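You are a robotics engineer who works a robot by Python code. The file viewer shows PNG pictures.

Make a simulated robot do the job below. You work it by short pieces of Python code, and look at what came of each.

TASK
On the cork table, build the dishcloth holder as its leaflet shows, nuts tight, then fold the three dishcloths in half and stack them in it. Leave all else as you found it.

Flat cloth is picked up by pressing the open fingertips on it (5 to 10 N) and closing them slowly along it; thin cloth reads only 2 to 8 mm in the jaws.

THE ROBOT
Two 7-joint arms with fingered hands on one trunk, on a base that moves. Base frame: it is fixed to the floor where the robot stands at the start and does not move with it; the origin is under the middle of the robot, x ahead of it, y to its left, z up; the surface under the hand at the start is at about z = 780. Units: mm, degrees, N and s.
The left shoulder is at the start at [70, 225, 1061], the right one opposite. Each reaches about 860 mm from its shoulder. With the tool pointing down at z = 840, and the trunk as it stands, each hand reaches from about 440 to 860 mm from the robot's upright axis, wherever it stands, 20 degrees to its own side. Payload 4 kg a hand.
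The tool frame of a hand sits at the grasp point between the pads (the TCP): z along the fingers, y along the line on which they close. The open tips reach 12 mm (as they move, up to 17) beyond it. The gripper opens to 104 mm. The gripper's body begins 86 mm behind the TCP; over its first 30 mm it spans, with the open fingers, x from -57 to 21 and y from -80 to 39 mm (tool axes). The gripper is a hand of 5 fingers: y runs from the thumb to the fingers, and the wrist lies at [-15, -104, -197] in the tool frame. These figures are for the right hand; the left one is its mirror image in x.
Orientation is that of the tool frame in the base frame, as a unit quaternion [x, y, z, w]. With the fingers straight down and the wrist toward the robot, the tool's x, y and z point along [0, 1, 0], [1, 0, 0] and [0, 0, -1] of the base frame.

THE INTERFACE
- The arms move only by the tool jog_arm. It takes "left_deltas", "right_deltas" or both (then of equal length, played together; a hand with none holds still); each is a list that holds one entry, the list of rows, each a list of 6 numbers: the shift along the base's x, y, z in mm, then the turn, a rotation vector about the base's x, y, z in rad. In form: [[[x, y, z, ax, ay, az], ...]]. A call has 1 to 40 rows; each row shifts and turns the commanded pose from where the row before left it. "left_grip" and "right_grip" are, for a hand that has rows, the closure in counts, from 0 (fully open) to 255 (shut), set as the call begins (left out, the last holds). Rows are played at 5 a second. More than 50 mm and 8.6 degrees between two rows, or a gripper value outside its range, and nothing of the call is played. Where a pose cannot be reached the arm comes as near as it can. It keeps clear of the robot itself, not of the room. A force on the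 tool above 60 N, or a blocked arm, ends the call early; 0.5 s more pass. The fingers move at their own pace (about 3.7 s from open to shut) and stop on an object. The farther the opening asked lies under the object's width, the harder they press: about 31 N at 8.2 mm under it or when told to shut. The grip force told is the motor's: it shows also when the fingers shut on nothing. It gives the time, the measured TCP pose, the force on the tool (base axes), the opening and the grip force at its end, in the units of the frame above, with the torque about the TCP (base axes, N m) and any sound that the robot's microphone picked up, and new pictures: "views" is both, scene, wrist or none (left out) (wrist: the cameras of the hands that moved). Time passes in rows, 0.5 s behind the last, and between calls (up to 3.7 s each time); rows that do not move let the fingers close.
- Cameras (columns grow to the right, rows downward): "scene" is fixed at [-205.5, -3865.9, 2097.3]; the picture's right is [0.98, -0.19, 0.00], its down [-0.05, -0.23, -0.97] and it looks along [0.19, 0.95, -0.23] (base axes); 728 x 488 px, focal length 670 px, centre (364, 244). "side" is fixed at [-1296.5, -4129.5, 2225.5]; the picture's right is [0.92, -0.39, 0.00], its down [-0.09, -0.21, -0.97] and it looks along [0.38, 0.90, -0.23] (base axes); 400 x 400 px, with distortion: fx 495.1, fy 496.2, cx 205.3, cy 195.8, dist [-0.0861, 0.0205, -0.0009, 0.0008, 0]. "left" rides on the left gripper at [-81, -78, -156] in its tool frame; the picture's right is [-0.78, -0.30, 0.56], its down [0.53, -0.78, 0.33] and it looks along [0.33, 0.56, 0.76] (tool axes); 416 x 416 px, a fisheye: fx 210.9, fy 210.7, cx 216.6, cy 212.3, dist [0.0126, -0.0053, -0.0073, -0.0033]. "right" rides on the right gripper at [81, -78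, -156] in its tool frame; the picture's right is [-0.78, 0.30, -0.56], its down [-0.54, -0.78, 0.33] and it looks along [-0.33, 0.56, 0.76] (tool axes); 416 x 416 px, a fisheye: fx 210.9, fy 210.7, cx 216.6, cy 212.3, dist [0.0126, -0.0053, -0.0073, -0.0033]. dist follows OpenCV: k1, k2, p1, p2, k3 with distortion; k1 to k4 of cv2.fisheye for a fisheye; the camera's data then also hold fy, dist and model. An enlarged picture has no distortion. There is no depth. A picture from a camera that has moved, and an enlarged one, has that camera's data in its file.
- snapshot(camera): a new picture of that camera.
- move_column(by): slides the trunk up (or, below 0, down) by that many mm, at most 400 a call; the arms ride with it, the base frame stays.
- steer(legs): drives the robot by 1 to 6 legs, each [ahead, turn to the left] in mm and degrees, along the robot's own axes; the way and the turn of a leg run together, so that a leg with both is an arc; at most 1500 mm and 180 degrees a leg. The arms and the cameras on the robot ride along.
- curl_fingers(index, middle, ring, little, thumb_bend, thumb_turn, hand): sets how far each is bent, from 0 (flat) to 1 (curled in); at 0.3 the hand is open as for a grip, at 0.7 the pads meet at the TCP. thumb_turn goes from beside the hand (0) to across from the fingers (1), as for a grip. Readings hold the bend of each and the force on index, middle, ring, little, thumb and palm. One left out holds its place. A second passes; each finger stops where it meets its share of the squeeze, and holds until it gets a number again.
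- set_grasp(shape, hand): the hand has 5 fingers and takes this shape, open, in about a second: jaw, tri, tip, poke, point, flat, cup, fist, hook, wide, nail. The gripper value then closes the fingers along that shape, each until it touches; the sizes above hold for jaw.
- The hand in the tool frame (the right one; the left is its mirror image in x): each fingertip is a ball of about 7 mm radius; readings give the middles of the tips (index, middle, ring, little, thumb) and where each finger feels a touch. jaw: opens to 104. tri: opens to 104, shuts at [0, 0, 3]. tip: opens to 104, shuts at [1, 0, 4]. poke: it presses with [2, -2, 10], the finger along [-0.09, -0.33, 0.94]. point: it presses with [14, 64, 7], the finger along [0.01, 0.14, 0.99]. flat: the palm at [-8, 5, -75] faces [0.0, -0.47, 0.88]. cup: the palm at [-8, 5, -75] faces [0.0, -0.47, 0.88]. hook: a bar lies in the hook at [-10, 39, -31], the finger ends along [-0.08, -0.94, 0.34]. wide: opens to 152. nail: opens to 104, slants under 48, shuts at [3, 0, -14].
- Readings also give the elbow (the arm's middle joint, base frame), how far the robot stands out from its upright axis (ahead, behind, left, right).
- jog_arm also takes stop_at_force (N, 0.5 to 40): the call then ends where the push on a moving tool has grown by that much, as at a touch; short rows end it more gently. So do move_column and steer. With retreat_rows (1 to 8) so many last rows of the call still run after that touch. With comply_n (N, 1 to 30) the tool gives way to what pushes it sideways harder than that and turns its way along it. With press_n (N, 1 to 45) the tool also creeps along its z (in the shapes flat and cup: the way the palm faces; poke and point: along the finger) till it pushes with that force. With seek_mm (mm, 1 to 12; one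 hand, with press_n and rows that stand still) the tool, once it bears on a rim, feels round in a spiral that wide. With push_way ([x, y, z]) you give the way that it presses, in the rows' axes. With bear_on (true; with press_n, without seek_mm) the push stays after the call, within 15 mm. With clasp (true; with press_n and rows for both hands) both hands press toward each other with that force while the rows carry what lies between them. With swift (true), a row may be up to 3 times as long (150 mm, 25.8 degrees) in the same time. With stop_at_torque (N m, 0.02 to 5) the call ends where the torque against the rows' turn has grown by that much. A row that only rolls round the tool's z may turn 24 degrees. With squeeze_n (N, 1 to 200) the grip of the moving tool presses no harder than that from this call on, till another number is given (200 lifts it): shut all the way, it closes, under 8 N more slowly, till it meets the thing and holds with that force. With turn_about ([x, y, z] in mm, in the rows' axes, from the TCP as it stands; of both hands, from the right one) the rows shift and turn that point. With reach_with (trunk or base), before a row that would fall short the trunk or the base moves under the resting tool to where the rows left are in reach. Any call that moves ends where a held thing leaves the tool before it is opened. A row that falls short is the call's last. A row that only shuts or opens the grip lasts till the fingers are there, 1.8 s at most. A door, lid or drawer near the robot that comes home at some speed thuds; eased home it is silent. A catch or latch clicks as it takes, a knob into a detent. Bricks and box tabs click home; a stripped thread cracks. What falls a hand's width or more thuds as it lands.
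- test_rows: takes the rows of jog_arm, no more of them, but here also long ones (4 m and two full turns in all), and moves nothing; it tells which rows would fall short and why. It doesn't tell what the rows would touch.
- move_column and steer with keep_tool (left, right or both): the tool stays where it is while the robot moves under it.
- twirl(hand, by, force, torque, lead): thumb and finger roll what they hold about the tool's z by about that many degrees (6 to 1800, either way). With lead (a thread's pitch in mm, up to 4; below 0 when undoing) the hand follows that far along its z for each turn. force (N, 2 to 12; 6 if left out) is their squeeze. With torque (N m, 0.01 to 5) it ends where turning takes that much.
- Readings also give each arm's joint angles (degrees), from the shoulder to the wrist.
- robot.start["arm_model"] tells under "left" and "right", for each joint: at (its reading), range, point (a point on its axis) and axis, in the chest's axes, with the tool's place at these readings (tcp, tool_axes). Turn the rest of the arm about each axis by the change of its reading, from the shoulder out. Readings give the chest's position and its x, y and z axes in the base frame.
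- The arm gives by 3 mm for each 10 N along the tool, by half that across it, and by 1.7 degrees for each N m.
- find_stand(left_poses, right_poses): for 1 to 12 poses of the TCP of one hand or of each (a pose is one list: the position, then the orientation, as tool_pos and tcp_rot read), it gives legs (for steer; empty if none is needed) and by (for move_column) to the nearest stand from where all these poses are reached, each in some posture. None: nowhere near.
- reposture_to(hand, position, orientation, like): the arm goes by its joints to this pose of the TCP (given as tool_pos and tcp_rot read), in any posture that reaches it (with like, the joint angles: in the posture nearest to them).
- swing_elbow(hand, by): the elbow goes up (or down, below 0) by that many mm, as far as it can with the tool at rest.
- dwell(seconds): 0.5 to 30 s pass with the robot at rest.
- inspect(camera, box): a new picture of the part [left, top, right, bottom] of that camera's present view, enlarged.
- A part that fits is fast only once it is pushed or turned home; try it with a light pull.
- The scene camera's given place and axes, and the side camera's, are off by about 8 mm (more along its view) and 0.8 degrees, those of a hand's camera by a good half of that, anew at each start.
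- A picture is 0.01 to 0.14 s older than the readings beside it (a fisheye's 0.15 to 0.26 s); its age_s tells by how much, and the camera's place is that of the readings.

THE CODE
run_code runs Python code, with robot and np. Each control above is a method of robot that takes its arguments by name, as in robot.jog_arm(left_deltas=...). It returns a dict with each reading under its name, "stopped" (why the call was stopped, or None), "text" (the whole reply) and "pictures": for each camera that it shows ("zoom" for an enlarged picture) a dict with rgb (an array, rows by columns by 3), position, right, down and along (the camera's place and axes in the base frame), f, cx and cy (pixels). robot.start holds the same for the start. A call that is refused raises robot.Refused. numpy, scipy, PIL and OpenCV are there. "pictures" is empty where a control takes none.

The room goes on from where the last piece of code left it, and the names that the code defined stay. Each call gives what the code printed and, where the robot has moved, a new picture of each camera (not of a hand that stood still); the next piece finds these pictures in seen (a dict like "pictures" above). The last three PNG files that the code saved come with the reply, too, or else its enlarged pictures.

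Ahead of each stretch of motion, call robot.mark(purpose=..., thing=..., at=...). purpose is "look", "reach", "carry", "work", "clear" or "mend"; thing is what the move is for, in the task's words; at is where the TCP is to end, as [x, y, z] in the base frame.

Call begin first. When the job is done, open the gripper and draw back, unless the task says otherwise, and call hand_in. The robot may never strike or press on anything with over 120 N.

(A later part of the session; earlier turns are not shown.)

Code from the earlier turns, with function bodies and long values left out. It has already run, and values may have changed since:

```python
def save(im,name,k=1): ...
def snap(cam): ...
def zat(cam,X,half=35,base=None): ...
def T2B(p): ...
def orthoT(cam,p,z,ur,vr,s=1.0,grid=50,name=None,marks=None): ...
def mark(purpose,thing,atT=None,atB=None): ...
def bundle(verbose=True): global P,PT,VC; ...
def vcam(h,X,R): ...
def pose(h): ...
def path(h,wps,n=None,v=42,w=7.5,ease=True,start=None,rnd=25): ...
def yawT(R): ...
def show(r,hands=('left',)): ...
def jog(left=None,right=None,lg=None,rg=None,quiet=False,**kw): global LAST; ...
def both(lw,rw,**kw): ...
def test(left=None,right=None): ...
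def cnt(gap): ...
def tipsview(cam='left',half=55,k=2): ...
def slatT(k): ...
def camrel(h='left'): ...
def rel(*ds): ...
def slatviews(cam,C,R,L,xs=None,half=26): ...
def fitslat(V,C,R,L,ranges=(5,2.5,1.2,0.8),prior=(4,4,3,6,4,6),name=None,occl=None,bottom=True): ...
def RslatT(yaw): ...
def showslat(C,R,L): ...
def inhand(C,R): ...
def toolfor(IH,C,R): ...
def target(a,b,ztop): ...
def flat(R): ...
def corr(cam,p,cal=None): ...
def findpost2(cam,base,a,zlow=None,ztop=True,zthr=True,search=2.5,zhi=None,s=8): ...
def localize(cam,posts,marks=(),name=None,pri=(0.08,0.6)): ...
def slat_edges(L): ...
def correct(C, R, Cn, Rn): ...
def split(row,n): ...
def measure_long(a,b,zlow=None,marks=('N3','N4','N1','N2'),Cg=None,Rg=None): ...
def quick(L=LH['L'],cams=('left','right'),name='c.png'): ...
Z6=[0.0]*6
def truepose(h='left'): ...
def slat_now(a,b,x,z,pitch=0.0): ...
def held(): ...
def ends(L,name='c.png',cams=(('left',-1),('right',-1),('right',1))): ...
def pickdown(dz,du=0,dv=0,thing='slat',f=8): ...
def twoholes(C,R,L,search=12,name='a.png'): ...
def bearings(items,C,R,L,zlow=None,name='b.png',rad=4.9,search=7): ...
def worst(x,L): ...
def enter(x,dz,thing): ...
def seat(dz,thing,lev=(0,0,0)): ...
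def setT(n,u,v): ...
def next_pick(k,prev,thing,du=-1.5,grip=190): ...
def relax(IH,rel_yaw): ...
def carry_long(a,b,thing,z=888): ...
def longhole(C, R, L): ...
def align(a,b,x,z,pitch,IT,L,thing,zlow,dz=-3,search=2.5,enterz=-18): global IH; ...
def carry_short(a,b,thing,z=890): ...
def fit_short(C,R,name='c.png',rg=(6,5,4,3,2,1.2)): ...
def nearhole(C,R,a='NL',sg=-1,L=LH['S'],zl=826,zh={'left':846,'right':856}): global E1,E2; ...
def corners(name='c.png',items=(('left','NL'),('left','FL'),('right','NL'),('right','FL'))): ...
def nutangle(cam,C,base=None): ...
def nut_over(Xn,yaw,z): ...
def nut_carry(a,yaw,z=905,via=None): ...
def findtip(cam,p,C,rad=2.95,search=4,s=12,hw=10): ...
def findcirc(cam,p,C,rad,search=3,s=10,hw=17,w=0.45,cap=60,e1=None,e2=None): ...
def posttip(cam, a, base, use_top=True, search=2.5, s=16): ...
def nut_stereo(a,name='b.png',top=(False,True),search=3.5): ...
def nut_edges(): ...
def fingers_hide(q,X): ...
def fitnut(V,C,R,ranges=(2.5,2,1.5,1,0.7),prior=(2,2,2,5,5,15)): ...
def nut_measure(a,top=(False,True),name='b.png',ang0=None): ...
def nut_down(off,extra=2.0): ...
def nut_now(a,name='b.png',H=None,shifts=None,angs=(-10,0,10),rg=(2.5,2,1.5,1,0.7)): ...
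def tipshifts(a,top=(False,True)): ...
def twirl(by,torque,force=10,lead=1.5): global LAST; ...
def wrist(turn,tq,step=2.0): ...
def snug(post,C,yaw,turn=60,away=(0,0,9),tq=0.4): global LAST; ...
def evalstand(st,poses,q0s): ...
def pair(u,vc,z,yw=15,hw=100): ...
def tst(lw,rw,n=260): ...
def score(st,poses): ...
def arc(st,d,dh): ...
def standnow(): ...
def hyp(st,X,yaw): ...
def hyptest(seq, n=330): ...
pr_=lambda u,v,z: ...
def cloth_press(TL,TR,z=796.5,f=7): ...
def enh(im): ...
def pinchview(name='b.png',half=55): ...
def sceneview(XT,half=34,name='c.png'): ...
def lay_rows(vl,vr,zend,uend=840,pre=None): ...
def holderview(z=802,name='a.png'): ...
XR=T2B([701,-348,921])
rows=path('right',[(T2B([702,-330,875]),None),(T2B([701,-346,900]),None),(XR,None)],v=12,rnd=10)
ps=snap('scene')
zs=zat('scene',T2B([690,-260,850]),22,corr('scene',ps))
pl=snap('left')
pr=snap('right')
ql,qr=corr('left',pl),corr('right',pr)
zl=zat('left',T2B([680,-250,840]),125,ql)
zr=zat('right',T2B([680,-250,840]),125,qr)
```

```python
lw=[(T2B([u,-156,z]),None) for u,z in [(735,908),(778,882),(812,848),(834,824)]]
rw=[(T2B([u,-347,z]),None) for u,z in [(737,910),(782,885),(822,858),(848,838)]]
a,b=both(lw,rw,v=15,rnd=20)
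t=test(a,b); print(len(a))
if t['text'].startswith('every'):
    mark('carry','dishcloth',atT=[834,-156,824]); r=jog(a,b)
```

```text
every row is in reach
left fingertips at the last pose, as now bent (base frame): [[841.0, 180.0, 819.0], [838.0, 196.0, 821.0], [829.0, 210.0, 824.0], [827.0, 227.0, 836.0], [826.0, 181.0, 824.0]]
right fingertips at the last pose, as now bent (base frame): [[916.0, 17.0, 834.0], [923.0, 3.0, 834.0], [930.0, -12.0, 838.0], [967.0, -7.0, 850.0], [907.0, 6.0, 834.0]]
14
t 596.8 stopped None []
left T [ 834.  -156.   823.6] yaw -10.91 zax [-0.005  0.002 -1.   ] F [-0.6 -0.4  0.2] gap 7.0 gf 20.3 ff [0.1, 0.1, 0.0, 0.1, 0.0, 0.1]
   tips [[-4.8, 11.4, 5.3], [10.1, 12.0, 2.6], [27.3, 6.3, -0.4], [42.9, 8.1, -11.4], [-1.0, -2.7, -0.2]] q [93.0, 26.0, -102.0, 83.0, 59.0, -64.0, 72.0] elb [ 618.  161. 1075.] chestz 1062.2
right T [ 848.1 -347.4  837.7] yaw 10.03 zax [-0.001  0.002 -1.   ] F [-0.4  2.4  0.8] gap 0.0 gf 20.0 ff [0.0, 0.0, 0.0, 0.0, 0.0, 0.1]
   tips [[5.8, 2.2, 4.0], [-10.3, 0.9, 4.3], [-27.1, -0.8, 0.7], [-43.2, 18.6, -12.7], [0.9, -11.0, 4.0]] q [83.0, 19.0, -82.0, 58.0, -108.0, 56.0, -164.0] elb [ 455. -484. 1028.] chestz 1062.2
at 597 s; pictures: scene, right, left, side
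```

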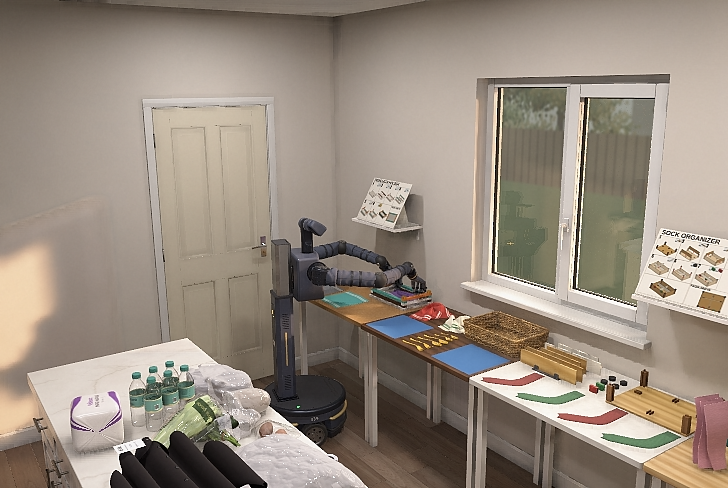

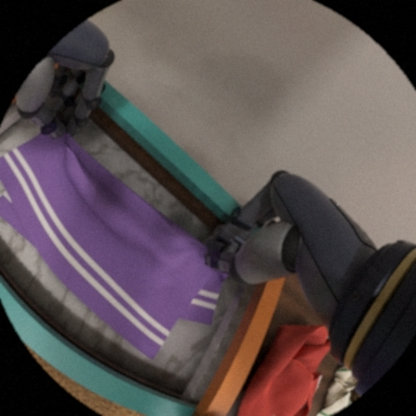

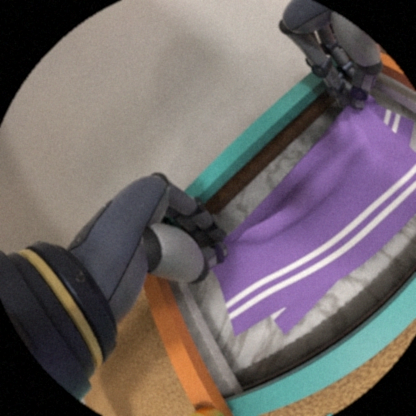

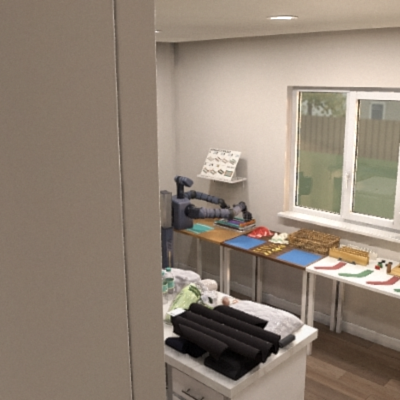

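```python
holderview(); sceneview([796,-247,830],30)
```

```text
at 597 s; pictures: a.png, c.png
```

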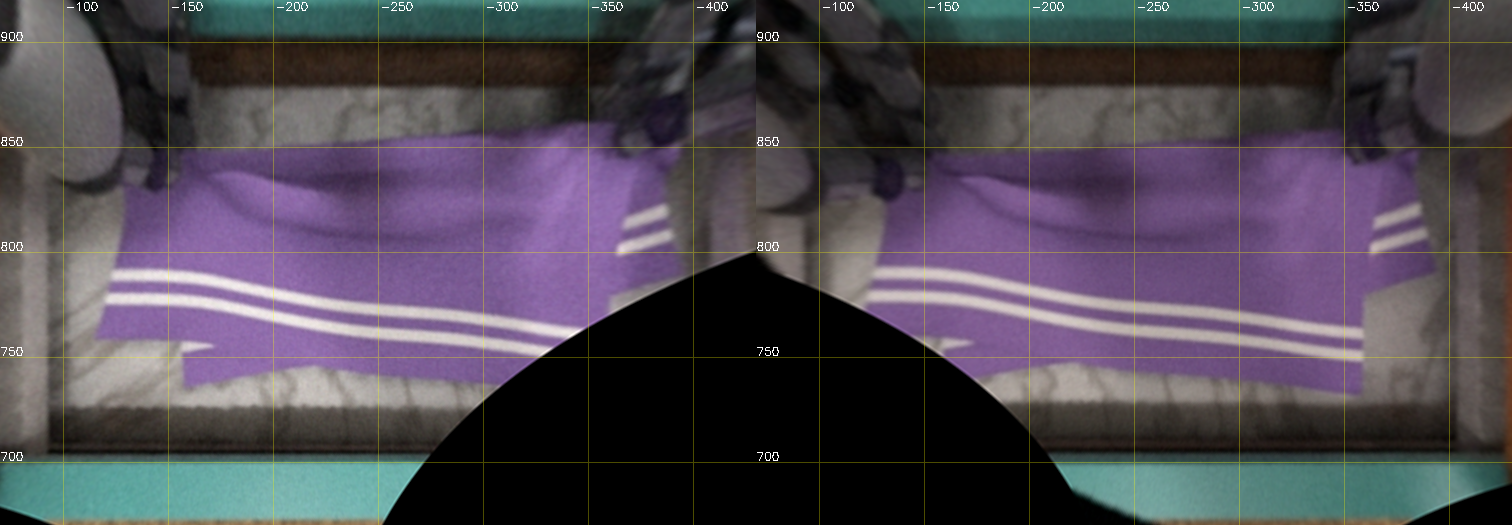

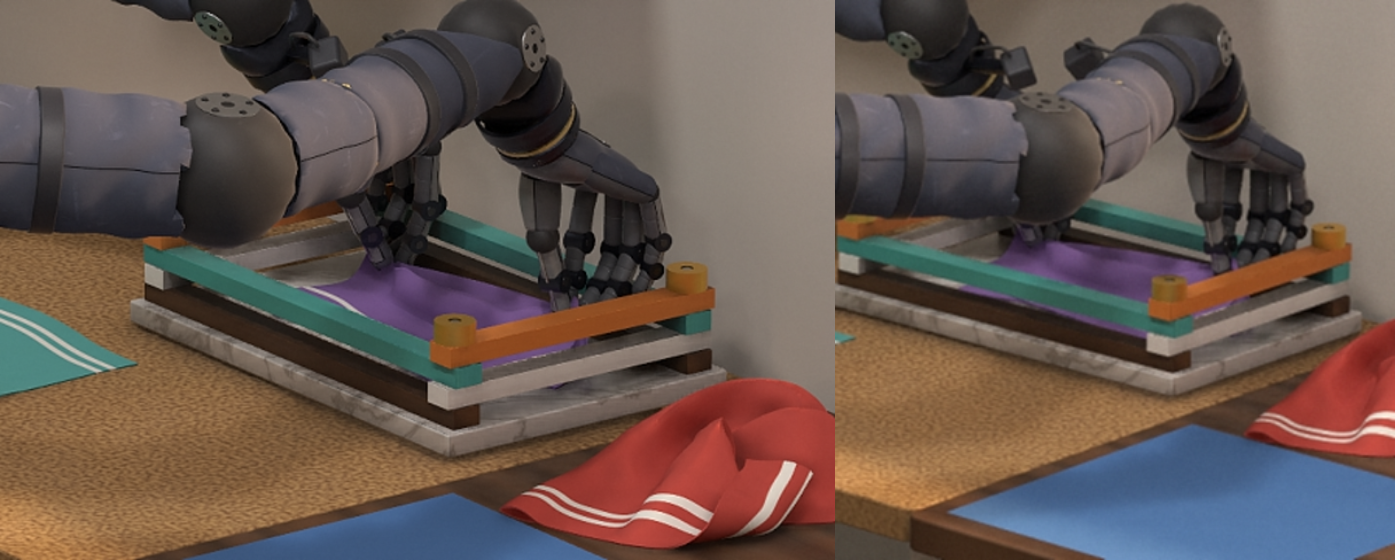

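```python
pts=[(800,0,900),(760,0,985),(660,-30,985),(515,-49,945),(505,-49,915),(560,-49,850),(622,-49,803)]
lw=[(T2B([u,-156+dv,z]),None) for u,dv,z in pts]; rw=[(T2B([u,-347+dv,z]),None) for u,dv,z in pts]
a,b=both(lw,rw,v=22,rnd=25)
t=test(a,b); print(len(a))
if t['text'].startswith('every'):
    mark('mend','dishcloth',atT=[622,-205,803]); r=jog(a,b)
```

```text
every row is in reach
left fingertips at the last pose, as now bent (base frame): [[665.0, 52.0, 799.0], [662.0, 68.0, 801.0], [653.0, 82.0, 804.0], [651.0, 99.0, 816.0], [650.0, 53.0, 804.0]]
right fingertips at the last pose, as now bent (base frame): [[726.0, -116.0, 799.0], [734.0, -130.0, 799.0], [742.0, -145.0, 803.0], [767.0, -147.0, 815.0], [718.0, -127.0, 799.0]]
31
t 603.4 stopped None []
left T [ 622.2 -204.9  802.7] yaw -10.91 zax [-0.004  0.003 -1.   ] F [-1.2 -0.3  1. ] gap 7.0 gf 20.0 ff [0.1, 0.1, 0.0, 0.0, 0.0, 0.0]
   tips [[-3.6, 12.4, 5.2], [10.1, 12.0, 2.6], [27.3, 6.3, -0.4], [42.9, 8.1, -11.4], [-1.0, -2.7, -0.2]] q [99.0, 16.0, -111.0, 115.0, 54.0, -81.0, 112.0] elb [ 618.  105. 1109.] chestz 1064.1
right T [ 623.2 -396.   803.8] yaw 10.03 zax [ 0.  0. -1.] F [1.6 1.6 2.2] gap 0.0 gf 19.9 ff [0.0, 0.0, 0.0, 0.1, 0.0, 0.0]
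   tips [[5.8, 2.2, 4.0], [-10.3, 0.9, 4.3], [-27.1, -0.8, 0.7], [-43.5, 12.1, -12.8], [0.9, -11.0, 4.0]] q [76.0, 58.0, -85.0, 116.0, -122.0, 57.0, -140.0] elb [ 282. -624. 1020.] chestz 1064.1
at 603 s; pictures: scene, right, left, side
```

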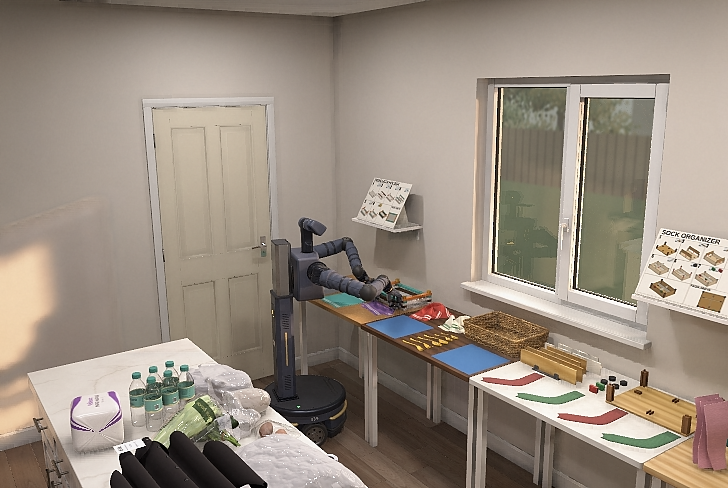

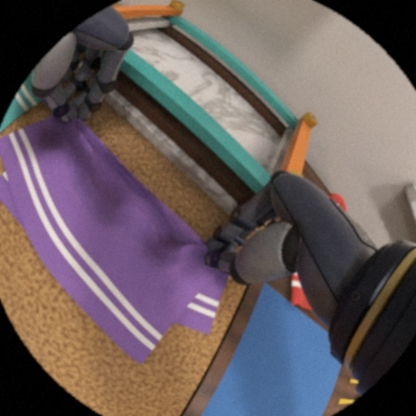

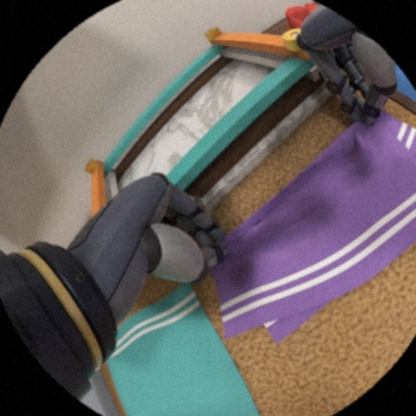

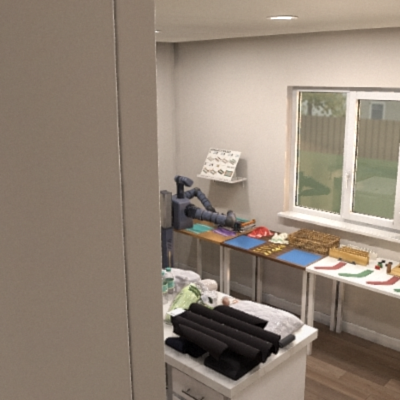

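```python
def tableview(vc,z=783,ur=(400,680),name='a.png',mk=None,hw=160):
    pl=snap('left'); pr=snap('right')
    i1=orthoT('left',pl,z,ur,(vc-hw,vc+hw),2.3,50,None,mk); i2=orthoT('right',pr,z,ur,(vc-hw,vc+hw),2.3,50,None,mk)
    save(np.hstack([i1,i2]),name)
tableview(-303); sceneview([560,-300,800],30)
```

```text
at 603 s; pictures: a.png, c.png
```

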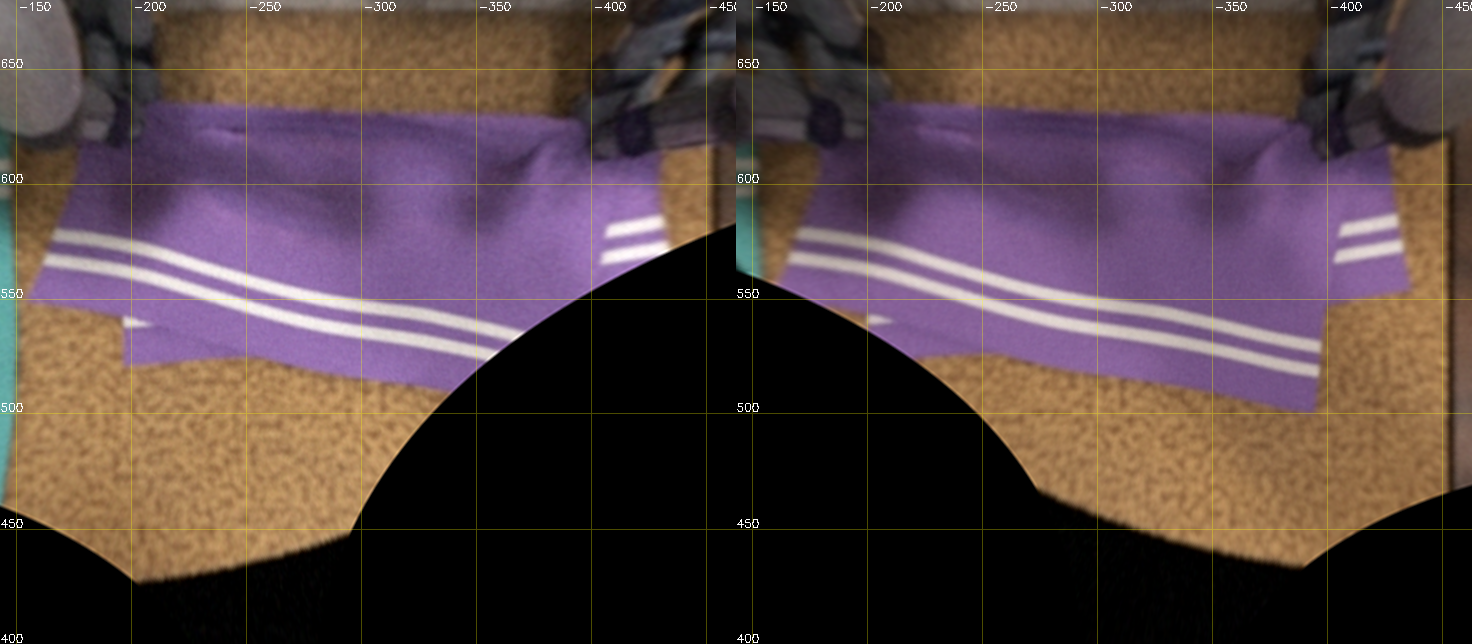

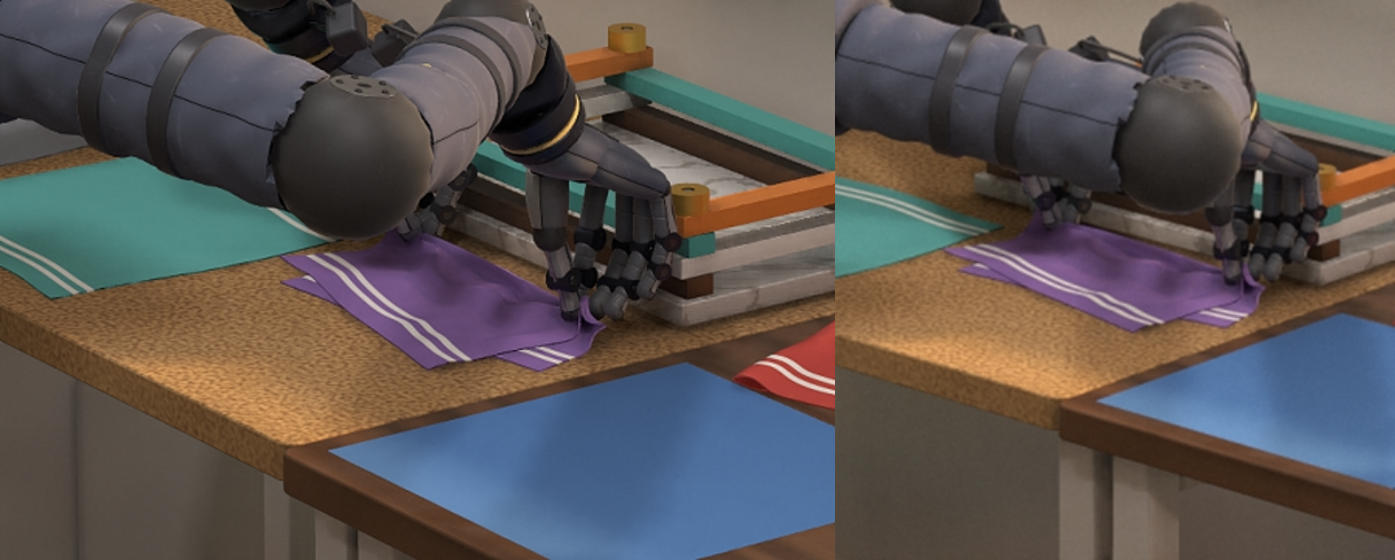

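```python
mark('mend','dishcloth',atT=[575,-182,840])
up=rel((0,0,0),(0,0,1),(0,0,2),(0,0,3),(0,0,5),(-2,0,8),(-5,0,10))
r=jog(up,up,lg=cnt(42),rg=cnt(42),squeeze_n=200)
if r['stopped'] is None:
    a,b=both([(T2B([572,-183,845]),None)],[(T2B([535,-378,845]),None)],v=22)
    r=jog(a,b)
```

```text
t 606.1 stopped None []
left T [ 614.7 -204.3  833. ] yaw -10.91 zax [-0.004  0.003 -1.   ] F [ 0.1  0.8 -0.6] gap 40.9 gf 0.1 ff [0.0, 0.0, 0.0, 0.0, 0.1, 0.0]
   tips [[-6.3, 28.3, 4.0], [11.1, 27.1, 4.0], [27.5, 28.5, 0.9], [42.8, 30.7, -13.7], [-0.6, -29.1, 2.6]] q [102.0, 16.0, -108.0, 117.0, 58.0, -83.0, 111.0] elb [ 616.  109. 1124.] chestz 1064.0
right T [ 615.  -396.7  832.2] yaw 9.87 zax [ 0.  0. -1.] F [ 1.2 -0.3  0. ] gap 41.4 gf 0.1 ff [0.1, 0.0, 0.0, 0.1, 0.0, 0.0]
   tips [[5.0, 28.0, 4.0], [-10.9, 28.2, 4.3], [-27.8, 29.4, -0.3], [-43.0, 30.6, -11.6], [0.4, -29.5, 3.1]] q [79.0, 60.0, -83.0, 119.0, -119.0, 60.0, -141.0] elb [ 275. -627. 1030.] chestz 1064.0
t 607.7 stopped None []
left T [ 572.  -183.6  844.9] yaw -10.82 zax [-0.003  0.001 -1.   ] F [-0.4  0.8 -0.1] gap 40.9 gf 0.0 ff [0.1, 0.1, 0.1, 0.0, 0.0, 0.0]
   tips [[-6.3, 28.3, 4.0], [11.1, 27.1, 4.0], [27.5, 28.5, 0.9], [42.8, 30.7, -13.7], [-0.6, -29.1, 2.6]] q [104.0, 17.0, -106.0, 126.0, 60.0, -88.0, 117.0] elb [ 614.  112. 1136.] chestz 1063.6
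right T [ 535.3 -377.5  844.9] yaw 9.87 zax [ 0.002  0.001 -1.   ] F [0.2 0.  0.4] gap 41.4 gf 0.0 ff [0.0, 0.0, 0.0, 0.1, 0.1, 0.0]
   tips [[5.0, 28.0, 4.0], [-10.9, 28.2, 4.3], [-27.8, 29.4, -0.3], [-43.0, 30.6, -11.6], [0.4, -29.5, 3.1]] q [78.0, 69.0, -81.0, 136.0, -121.0, 64.0, -133.0] elb [ 226. -640. 1038.] chestz 1063.6
at 608 s; pictures: scene, right, left, side
```

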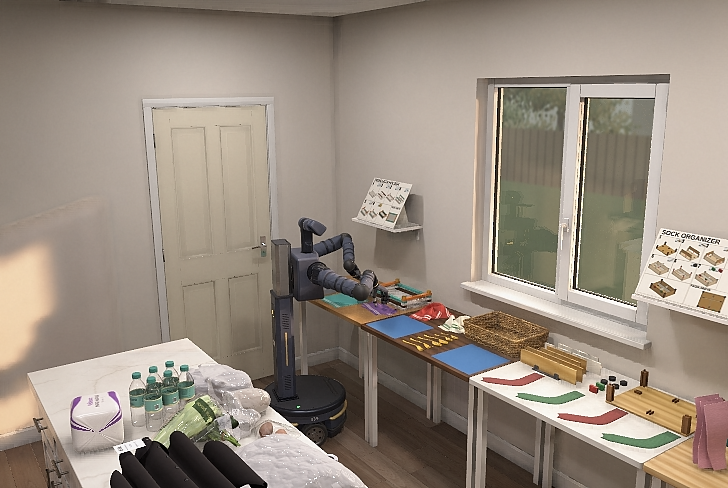

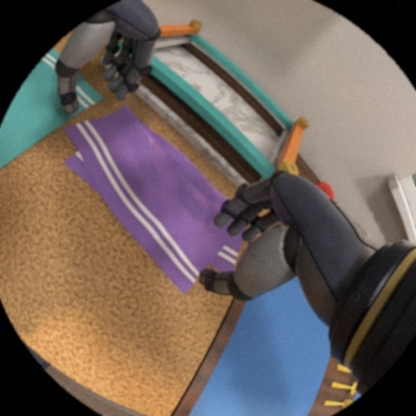

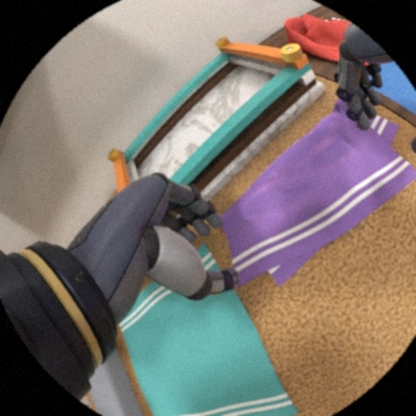

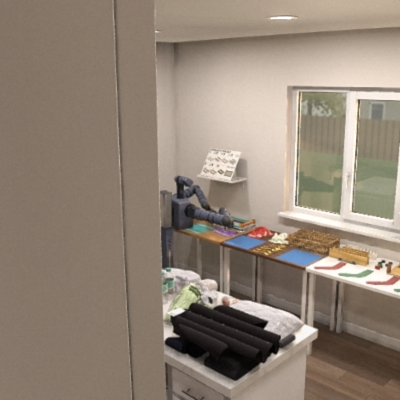

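```python
tableview(-303); sceneview([560,-300,800],30)
```

```text
at 608 s; pictures: a.png, c.png
```

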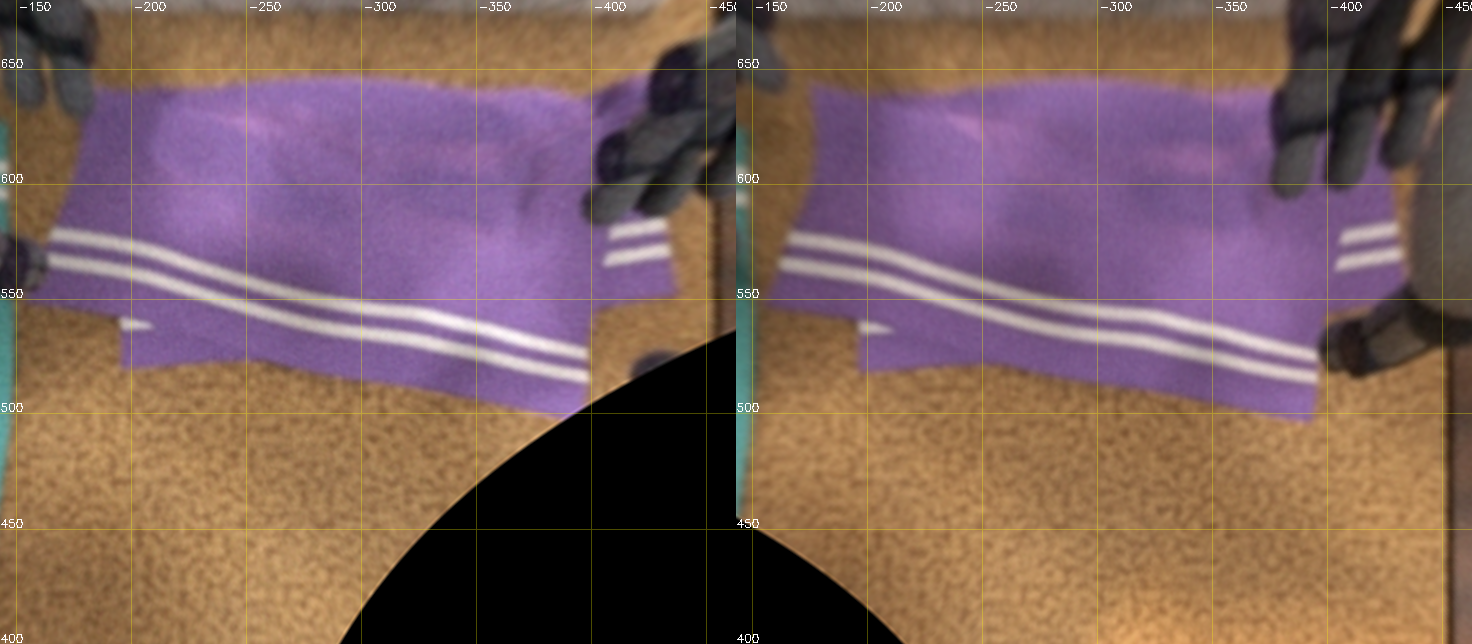

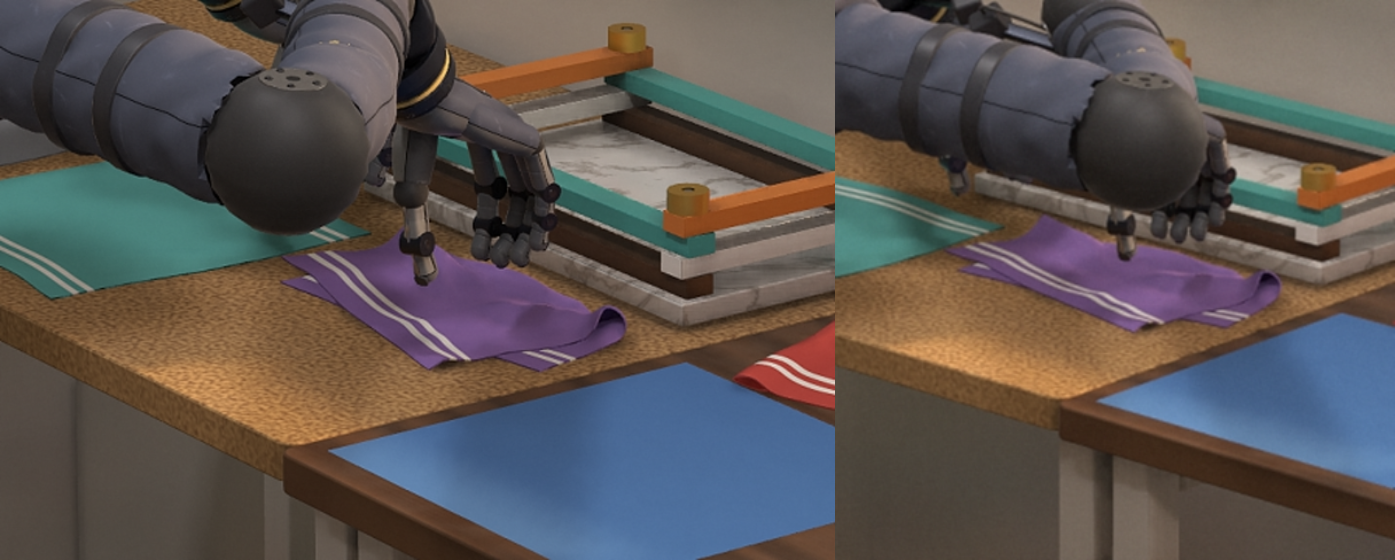

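```python
XL,XR=T2B([577,-177,798]),T2B([527.5,-373,797])
mark('mend','dishcloth',atB=XL)
a,b=both([(XL+[0,0,10],None),(XL,None)],[(XR+[0,0,10],None),(XR,None)],v=12,rnd=0)
r=jog(a,b,lg=cnt(40),rg=cnt(38))
r=jog([Z6]*4,[Z6]*4,press_n=7)
tableview(-290,ur=(440,680)); pinchview()
```

```text
t 609.6 stopped None []
left T [ 577.6 -177.4  797.7] yaw -10.91 zax [-0.005  0.002 -1.   ] F [-0.8  0.5 -0.6] gap 40.3 gf 0.1 ff [0.1, 0.1, 0.0, 0.0, 0.0, 0.0]
   tips [[-6.3, 27.2, 4.0], [11.9, 26.7, 3.7], [26.9, 27.0, 0.7], [42.8, 29.8, -13.2], [-0.3, -27.7, 2.6]] q [99.0, 16.0, -112.0, 125.0, 52.0, -86.0, 120.0] elb [ 619.  111. 1107.] chestz 1062.3
right T [ 527.8 -373.3  796.6] yaw 10.03 zax [ 0.  0. -1.] F [-0.3 -0.1  0.4] gap 36.7 gf 0.0 ff [0.0, 0.0, 0.0, 0.1, 0.0, 0.0]
   tips [[5.0, 26.3, 4.0], [-10.7, 25.9, 3.8], [-28.4, 26.9, 0.6], [-42.3, 27.7, -12.0], [0.2, -27.4, 2.8]] q [73.0, 69.0, -87.0, 136.0, -132.0, 60.0, -129.0] elb [ 224. -638. 1023.] chestz 1062.3
t 610.6 stopped None []
left T [ 577.4 -177.1  793.2] yaw -10.82 zax [ 0.004 -0.003 -1.   ] F [-0.5 -0.6  7. ] gap 40.3 gf 0.0 ff [0.0, 0.0, 0.0, 0.0, 0.0, 0.0]
   tips [[-6.3, 27.2, 4.0], [11.9, 26.7, 3.7], [26.9, 27.0, 0.7], [42.8, 29.8, -13.2], [-0.3, -27.7, 2.6]] q [99.0, 16.0, -113.0, 125.0, 51.0, -86.0, 120.0] elb [ 619.  110. 1103.] chestz 1062.5
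right T [ 528.3 -373.2  792.8] yaw 10.03 zax [ 0.006 -0.001 -1.   ] F [ 1.1 -1.1  6.5] gap 36.7 gf 0.0 ff [0.1, 0.0, 0.1, 0.0, 0.1, 0.1]
   tips [[5.6, 24.8, 3.9], [-10.9, 25.3, 3.3], [-28.4, 26.9, 0.6], [-42.3, 27.7, -12.0], [0.2, -27.4, 2.8]] q [72.0, 69.0, -88.0, 136.0, -133.0, 59.0, -128.0] elb [ 224. -638. 1022.] chestz 1062.5
at 611 s; pictures: scene, right, left, side, a.png, b.png
```

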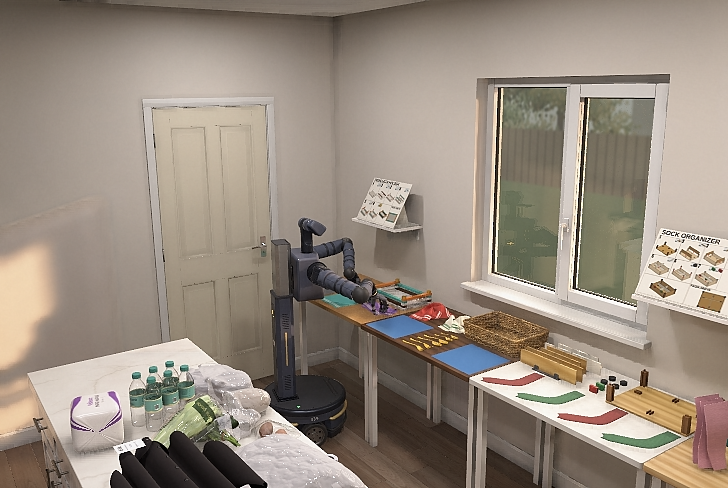

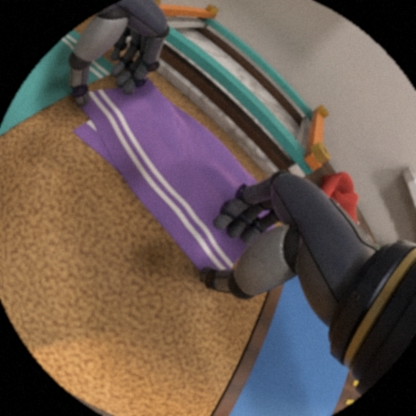

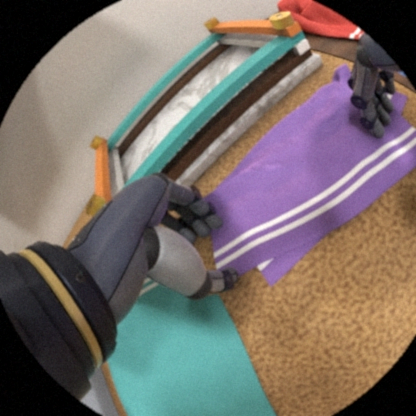

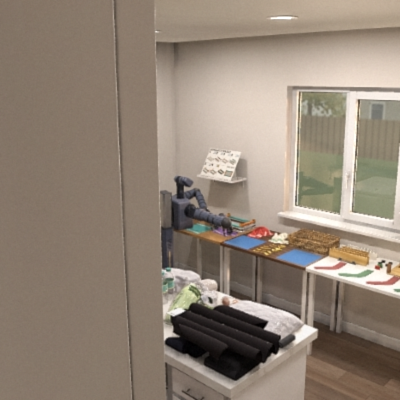

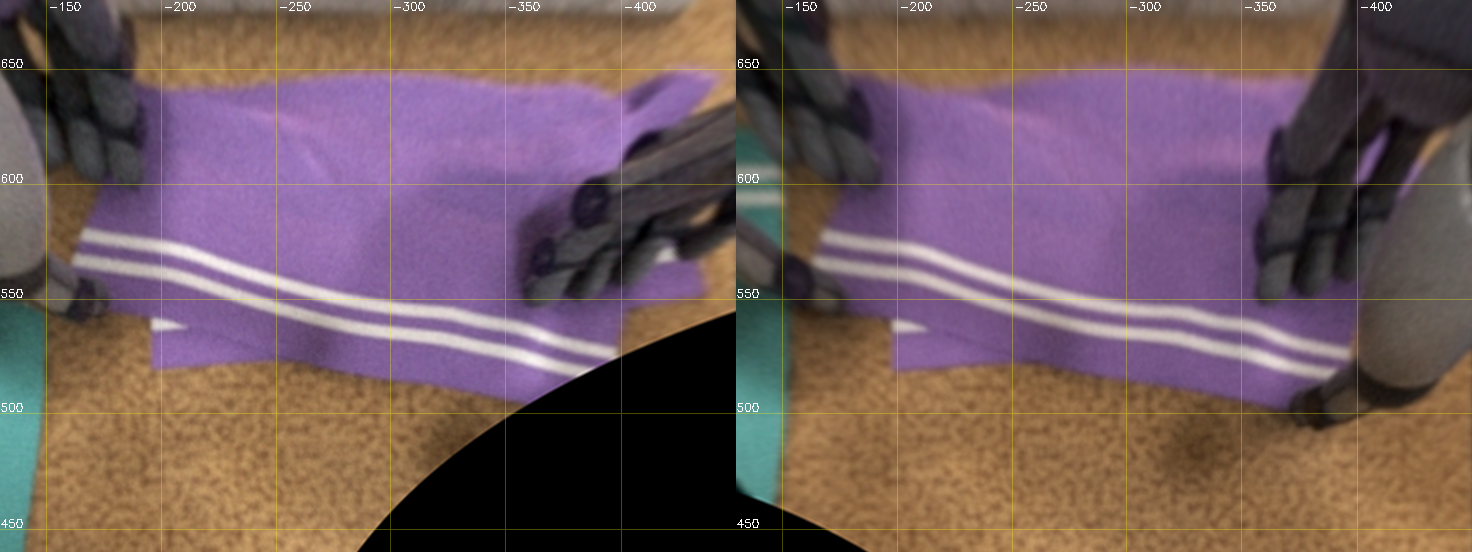

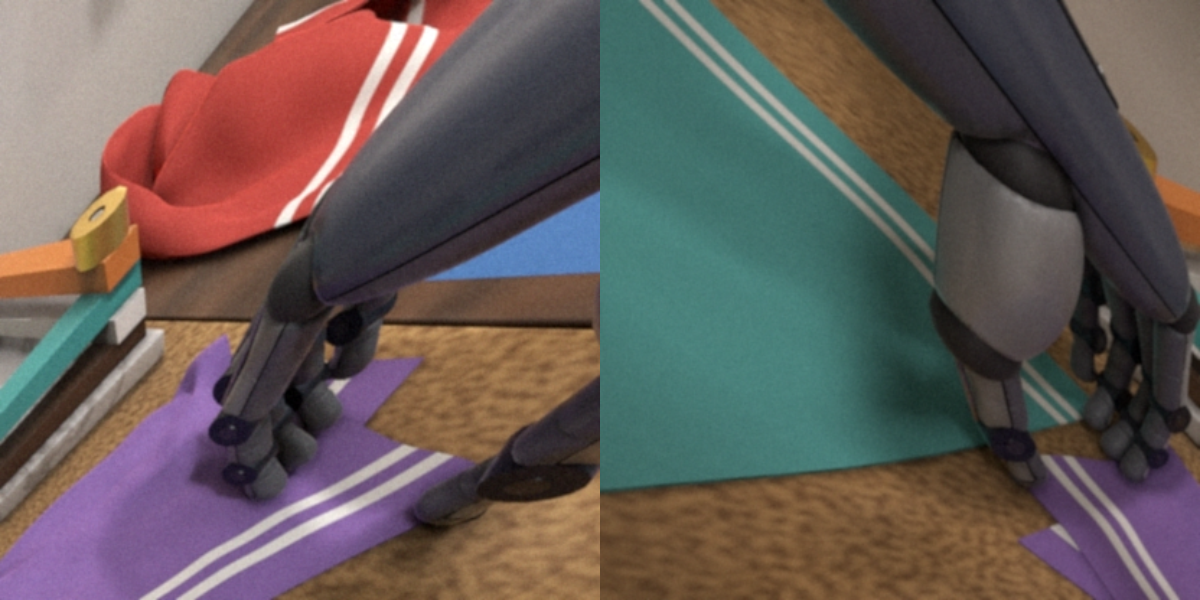

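```python
r=jog(rel((0,0,0,0,-2.5,0))+[Z6]*2,rel((0,0,0,0,-2.5,0))+[Z6]*2,press_n=7.5)
def sweep(yaw,n=7,d=2.6): return rel(*[(d*np.cos(np.radians(yaw)),d*np.sin(np.radians(yaw)),0)]*n)+[Z6]*4
mark('mend','dishcloth',atT=[595,-181,793])
r=jog(sweep(-11),sweep(10),lg=255,rg=255,press_n=7.5,squeeze_n=20)
```

```text
t 611.7 stopped None []
left T [ 576.3 -177.1  793.3] yaw -10.83 zax [ 0.037 -0.001 -0.999] F [-0.1  0.   8.4] gap 40.0 gf 0.1 ff [0.0, 0.0, 0.0, 0.0, 0.0, 0.1]
   tips [[-6.3, 27.2, 4.0], [11.9, 26.7, 3.7], [26.9, 27.0, 0.7], [42.8, 29.8, -13.2], [-0.1, -27.8, 2.9]] q [99.0, 15.0, -113.0, 126.0, 50.0, -88.0, 122.0] elb [ 619.  104. 1103.] chestz 1062.4
right T [ 527.2 -372.9  793. ] yaw 10.04 zax [ 0.045 -0.005 -0.999] F [-0.4 -1.  10.8] gap 37.8 gf 0.2 ff [0.0, 0.0, 0.0, 0.1, 8.0, 0.0]
   tips [[6.7, 26.2, 3.4], [-9.9, 26.3, 3.5], [-28.4, 26.9, 0.6], [-42.3, 27.7, -12.0], [0.6, -26.3, 2.1]] q [71.0, 70.0, -88.0, 137.0, -137.0, 58.0, -127.0] elb [ 218. -639. 1020.] chestz 1062.4
t 614.4 stopped None []
left T [ 594.7 -180.1  792.4] yaw -10.83 zax [ 0.042 -0.002 -0.999] F [0.7 1.3 5.5] gap 0.0 gf 19.4 ff [0.0, 0.0, 0.1, 0.0, 0.1, 0.1]
   tips [[-5.3, -0.7, 3.0], [12.8, -1.1, 3.6], [27.1, 0.7, 0.7], [43.3, 1.4, -12.3], [0.0, -14.9, 2.2]] q [98.0, 16.0, -113.0, 123.0, 49.0, -85.0, 119.0] elb [ 619.  110. 1102.] chestz 1062.4
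right T [ 545.  -368.3  792.4] yaw 10.14 zax [ 0.045 -0.002 -0.999] F [-2.1  1.3  6.9] gap 0.0 gf 20.1 ff [0.0, 0.0, 0.0, 0.0, 0.0, 0.0]
   tips [[4.3, 1.3, 3.5], [-12.4, 0.3, 3.6], [-28.1, 0.0, 0.4], [-42.7, 1.7, -12.4], [-2.1, -4.1, 1.1]] q [72.0, 66.0, -87.0, 134.0, -136.0, 58.0, -127.0] elb [ 235. -635. 1016.] chestz 1062.4
at 614 s; pictures: scene, right, left, side
```

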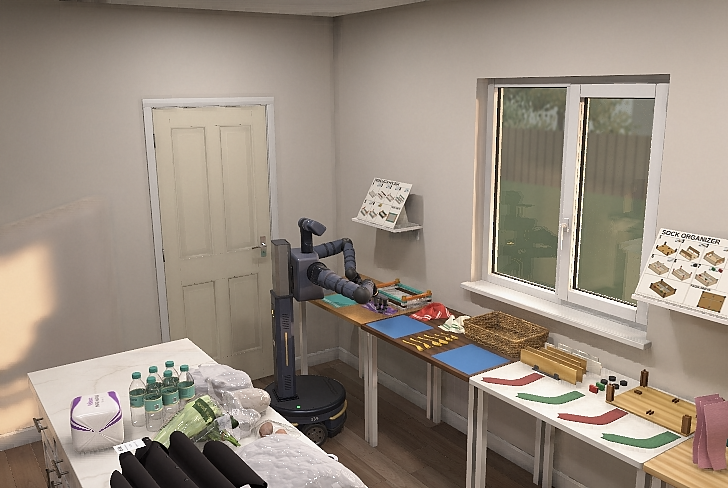

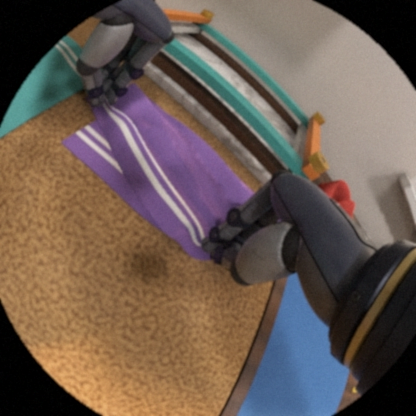

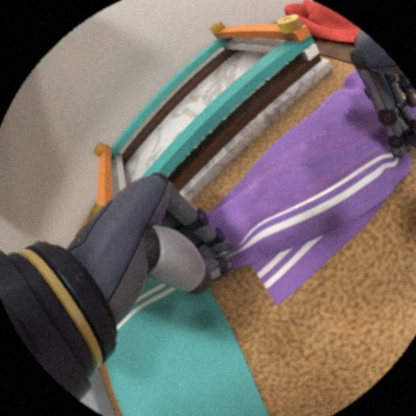

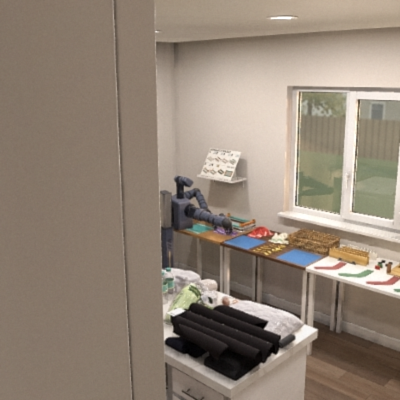

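```python
tableview(-290,ur=(440,680)); pinchview(); sceneview([560,-300,800],24)
```

```text
at 614 s; pictures: a.png, b.png, c.png
```

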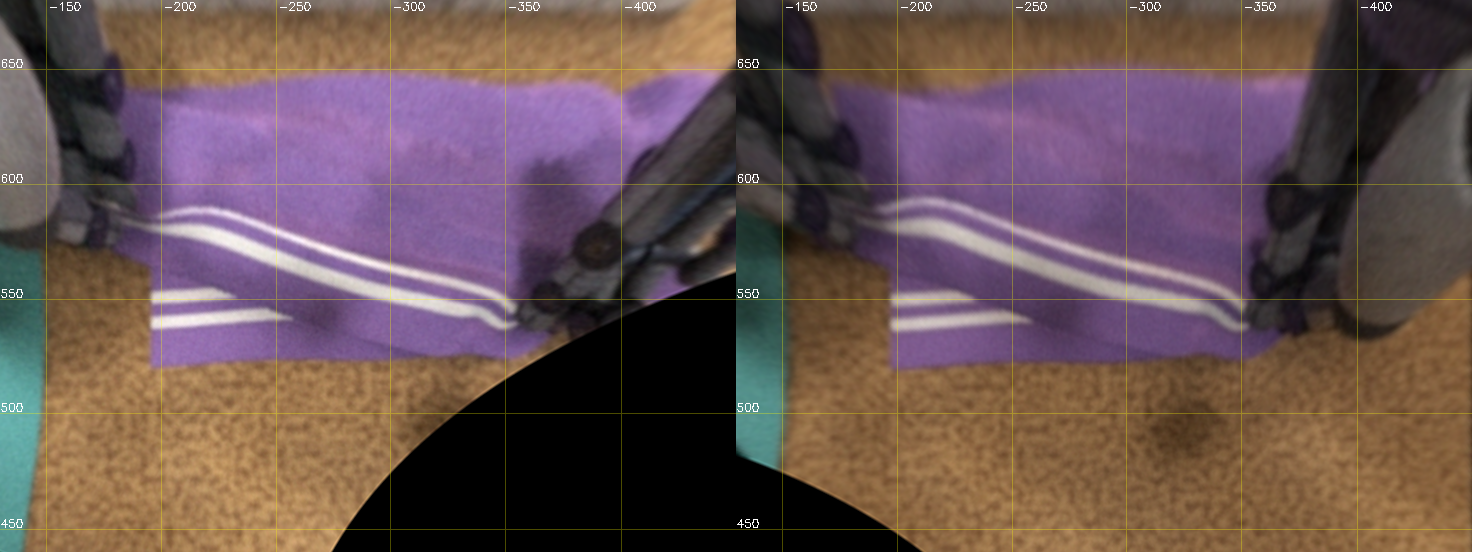

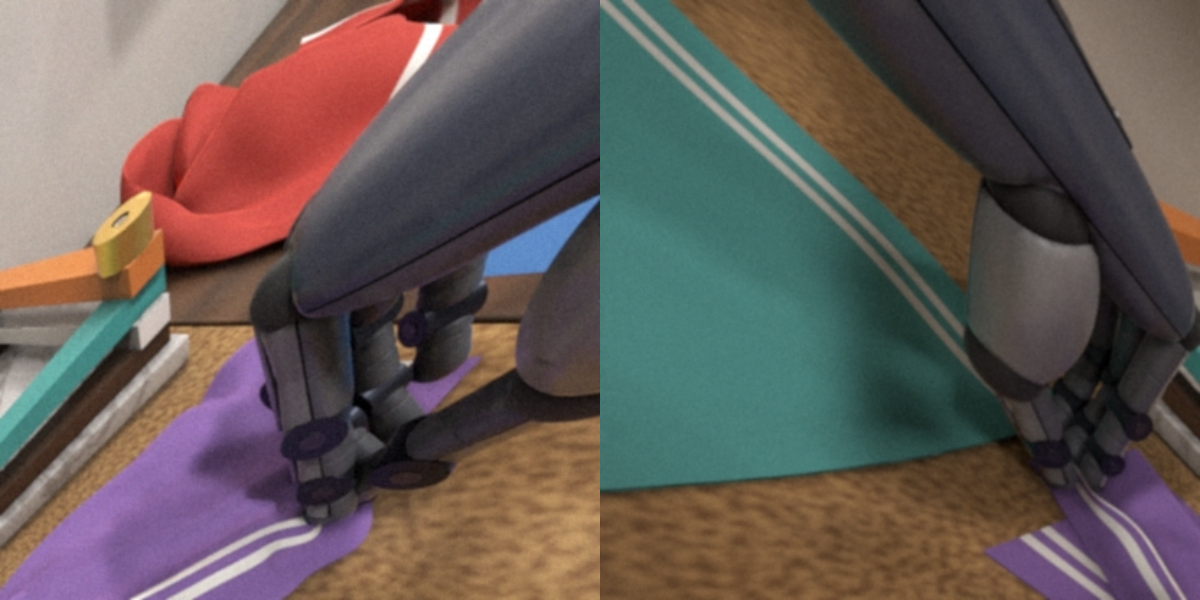

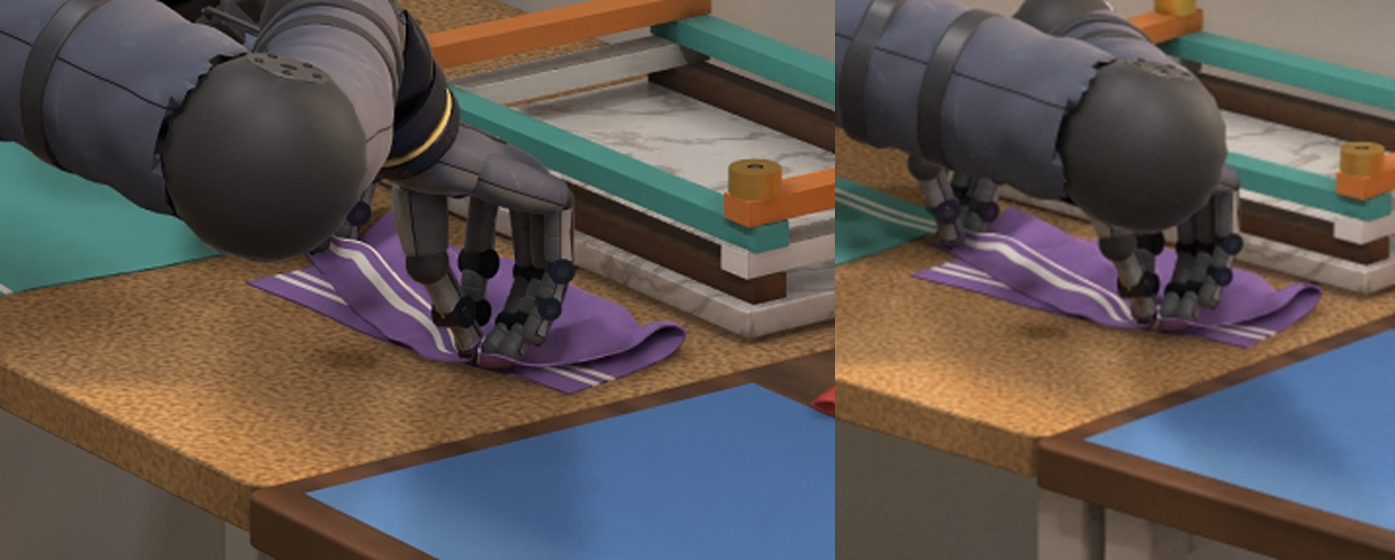

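```python
mark('mend','dishcloth',atT=[605,-180,840])
up=rel((0,0,2),(0,0,4),(0,0,6),(2,0,8),(3,0,10),(3,0,10),(2,0,6))
upr=rel((0,0,2),(1,0,4),(2,0,6),(4,-1,8),(6,-1,10),(6,-1,10),(4,0,6))
r=jog(up,upr)
```

```text
t 616.3 stopped None []
left T [ 604.8 -180.4  835.1] yaw -10.83 zax [ 0.04   0.001 -0.999] F [-0.6  0.5 -0.2] gap 0.0 gf 19.9 ff [0.0, 0.0, 0.0, 0.0, 0.0, 0.0]
   tips [[-4.8, -0.4, 3.3], [12.8, -1.1, 3.6], [27.1, 0.7, 0.7], [43.3, 1.4, -12.3], [-0.9, -12.6, 2.2]] q [103.0, 18.0, -109.0, 124.0, 55.0, -86.0, 114.0] elb [ 615.  123. 1130.] chestz 1062.4
right T [ 568.7 -372.7  835.6] yaw 10.04 zax [ 0.045 -0.002 -0.999] F [ 1.  -0.5  0.6] gap 0.0 gf 20.1 ff [0.0, 0.0, 0.1, 0.1, 0.0, 0.0]
   tips [[6.3, -0.4, 3.7], [-10.4, 1.1, 3.5], [-28.1, 0.0, 0.4], [-42.7, 1.7, -12.4], [-0.3, -4.3, 0.4]] q [78.0, 64.0, -83.0, 131.0, -126.0, 62.0, -132.0] elb [ 250. -634. 1030.] chestz 1062.4
at 616 s; pictures: scene, right, left, side
```

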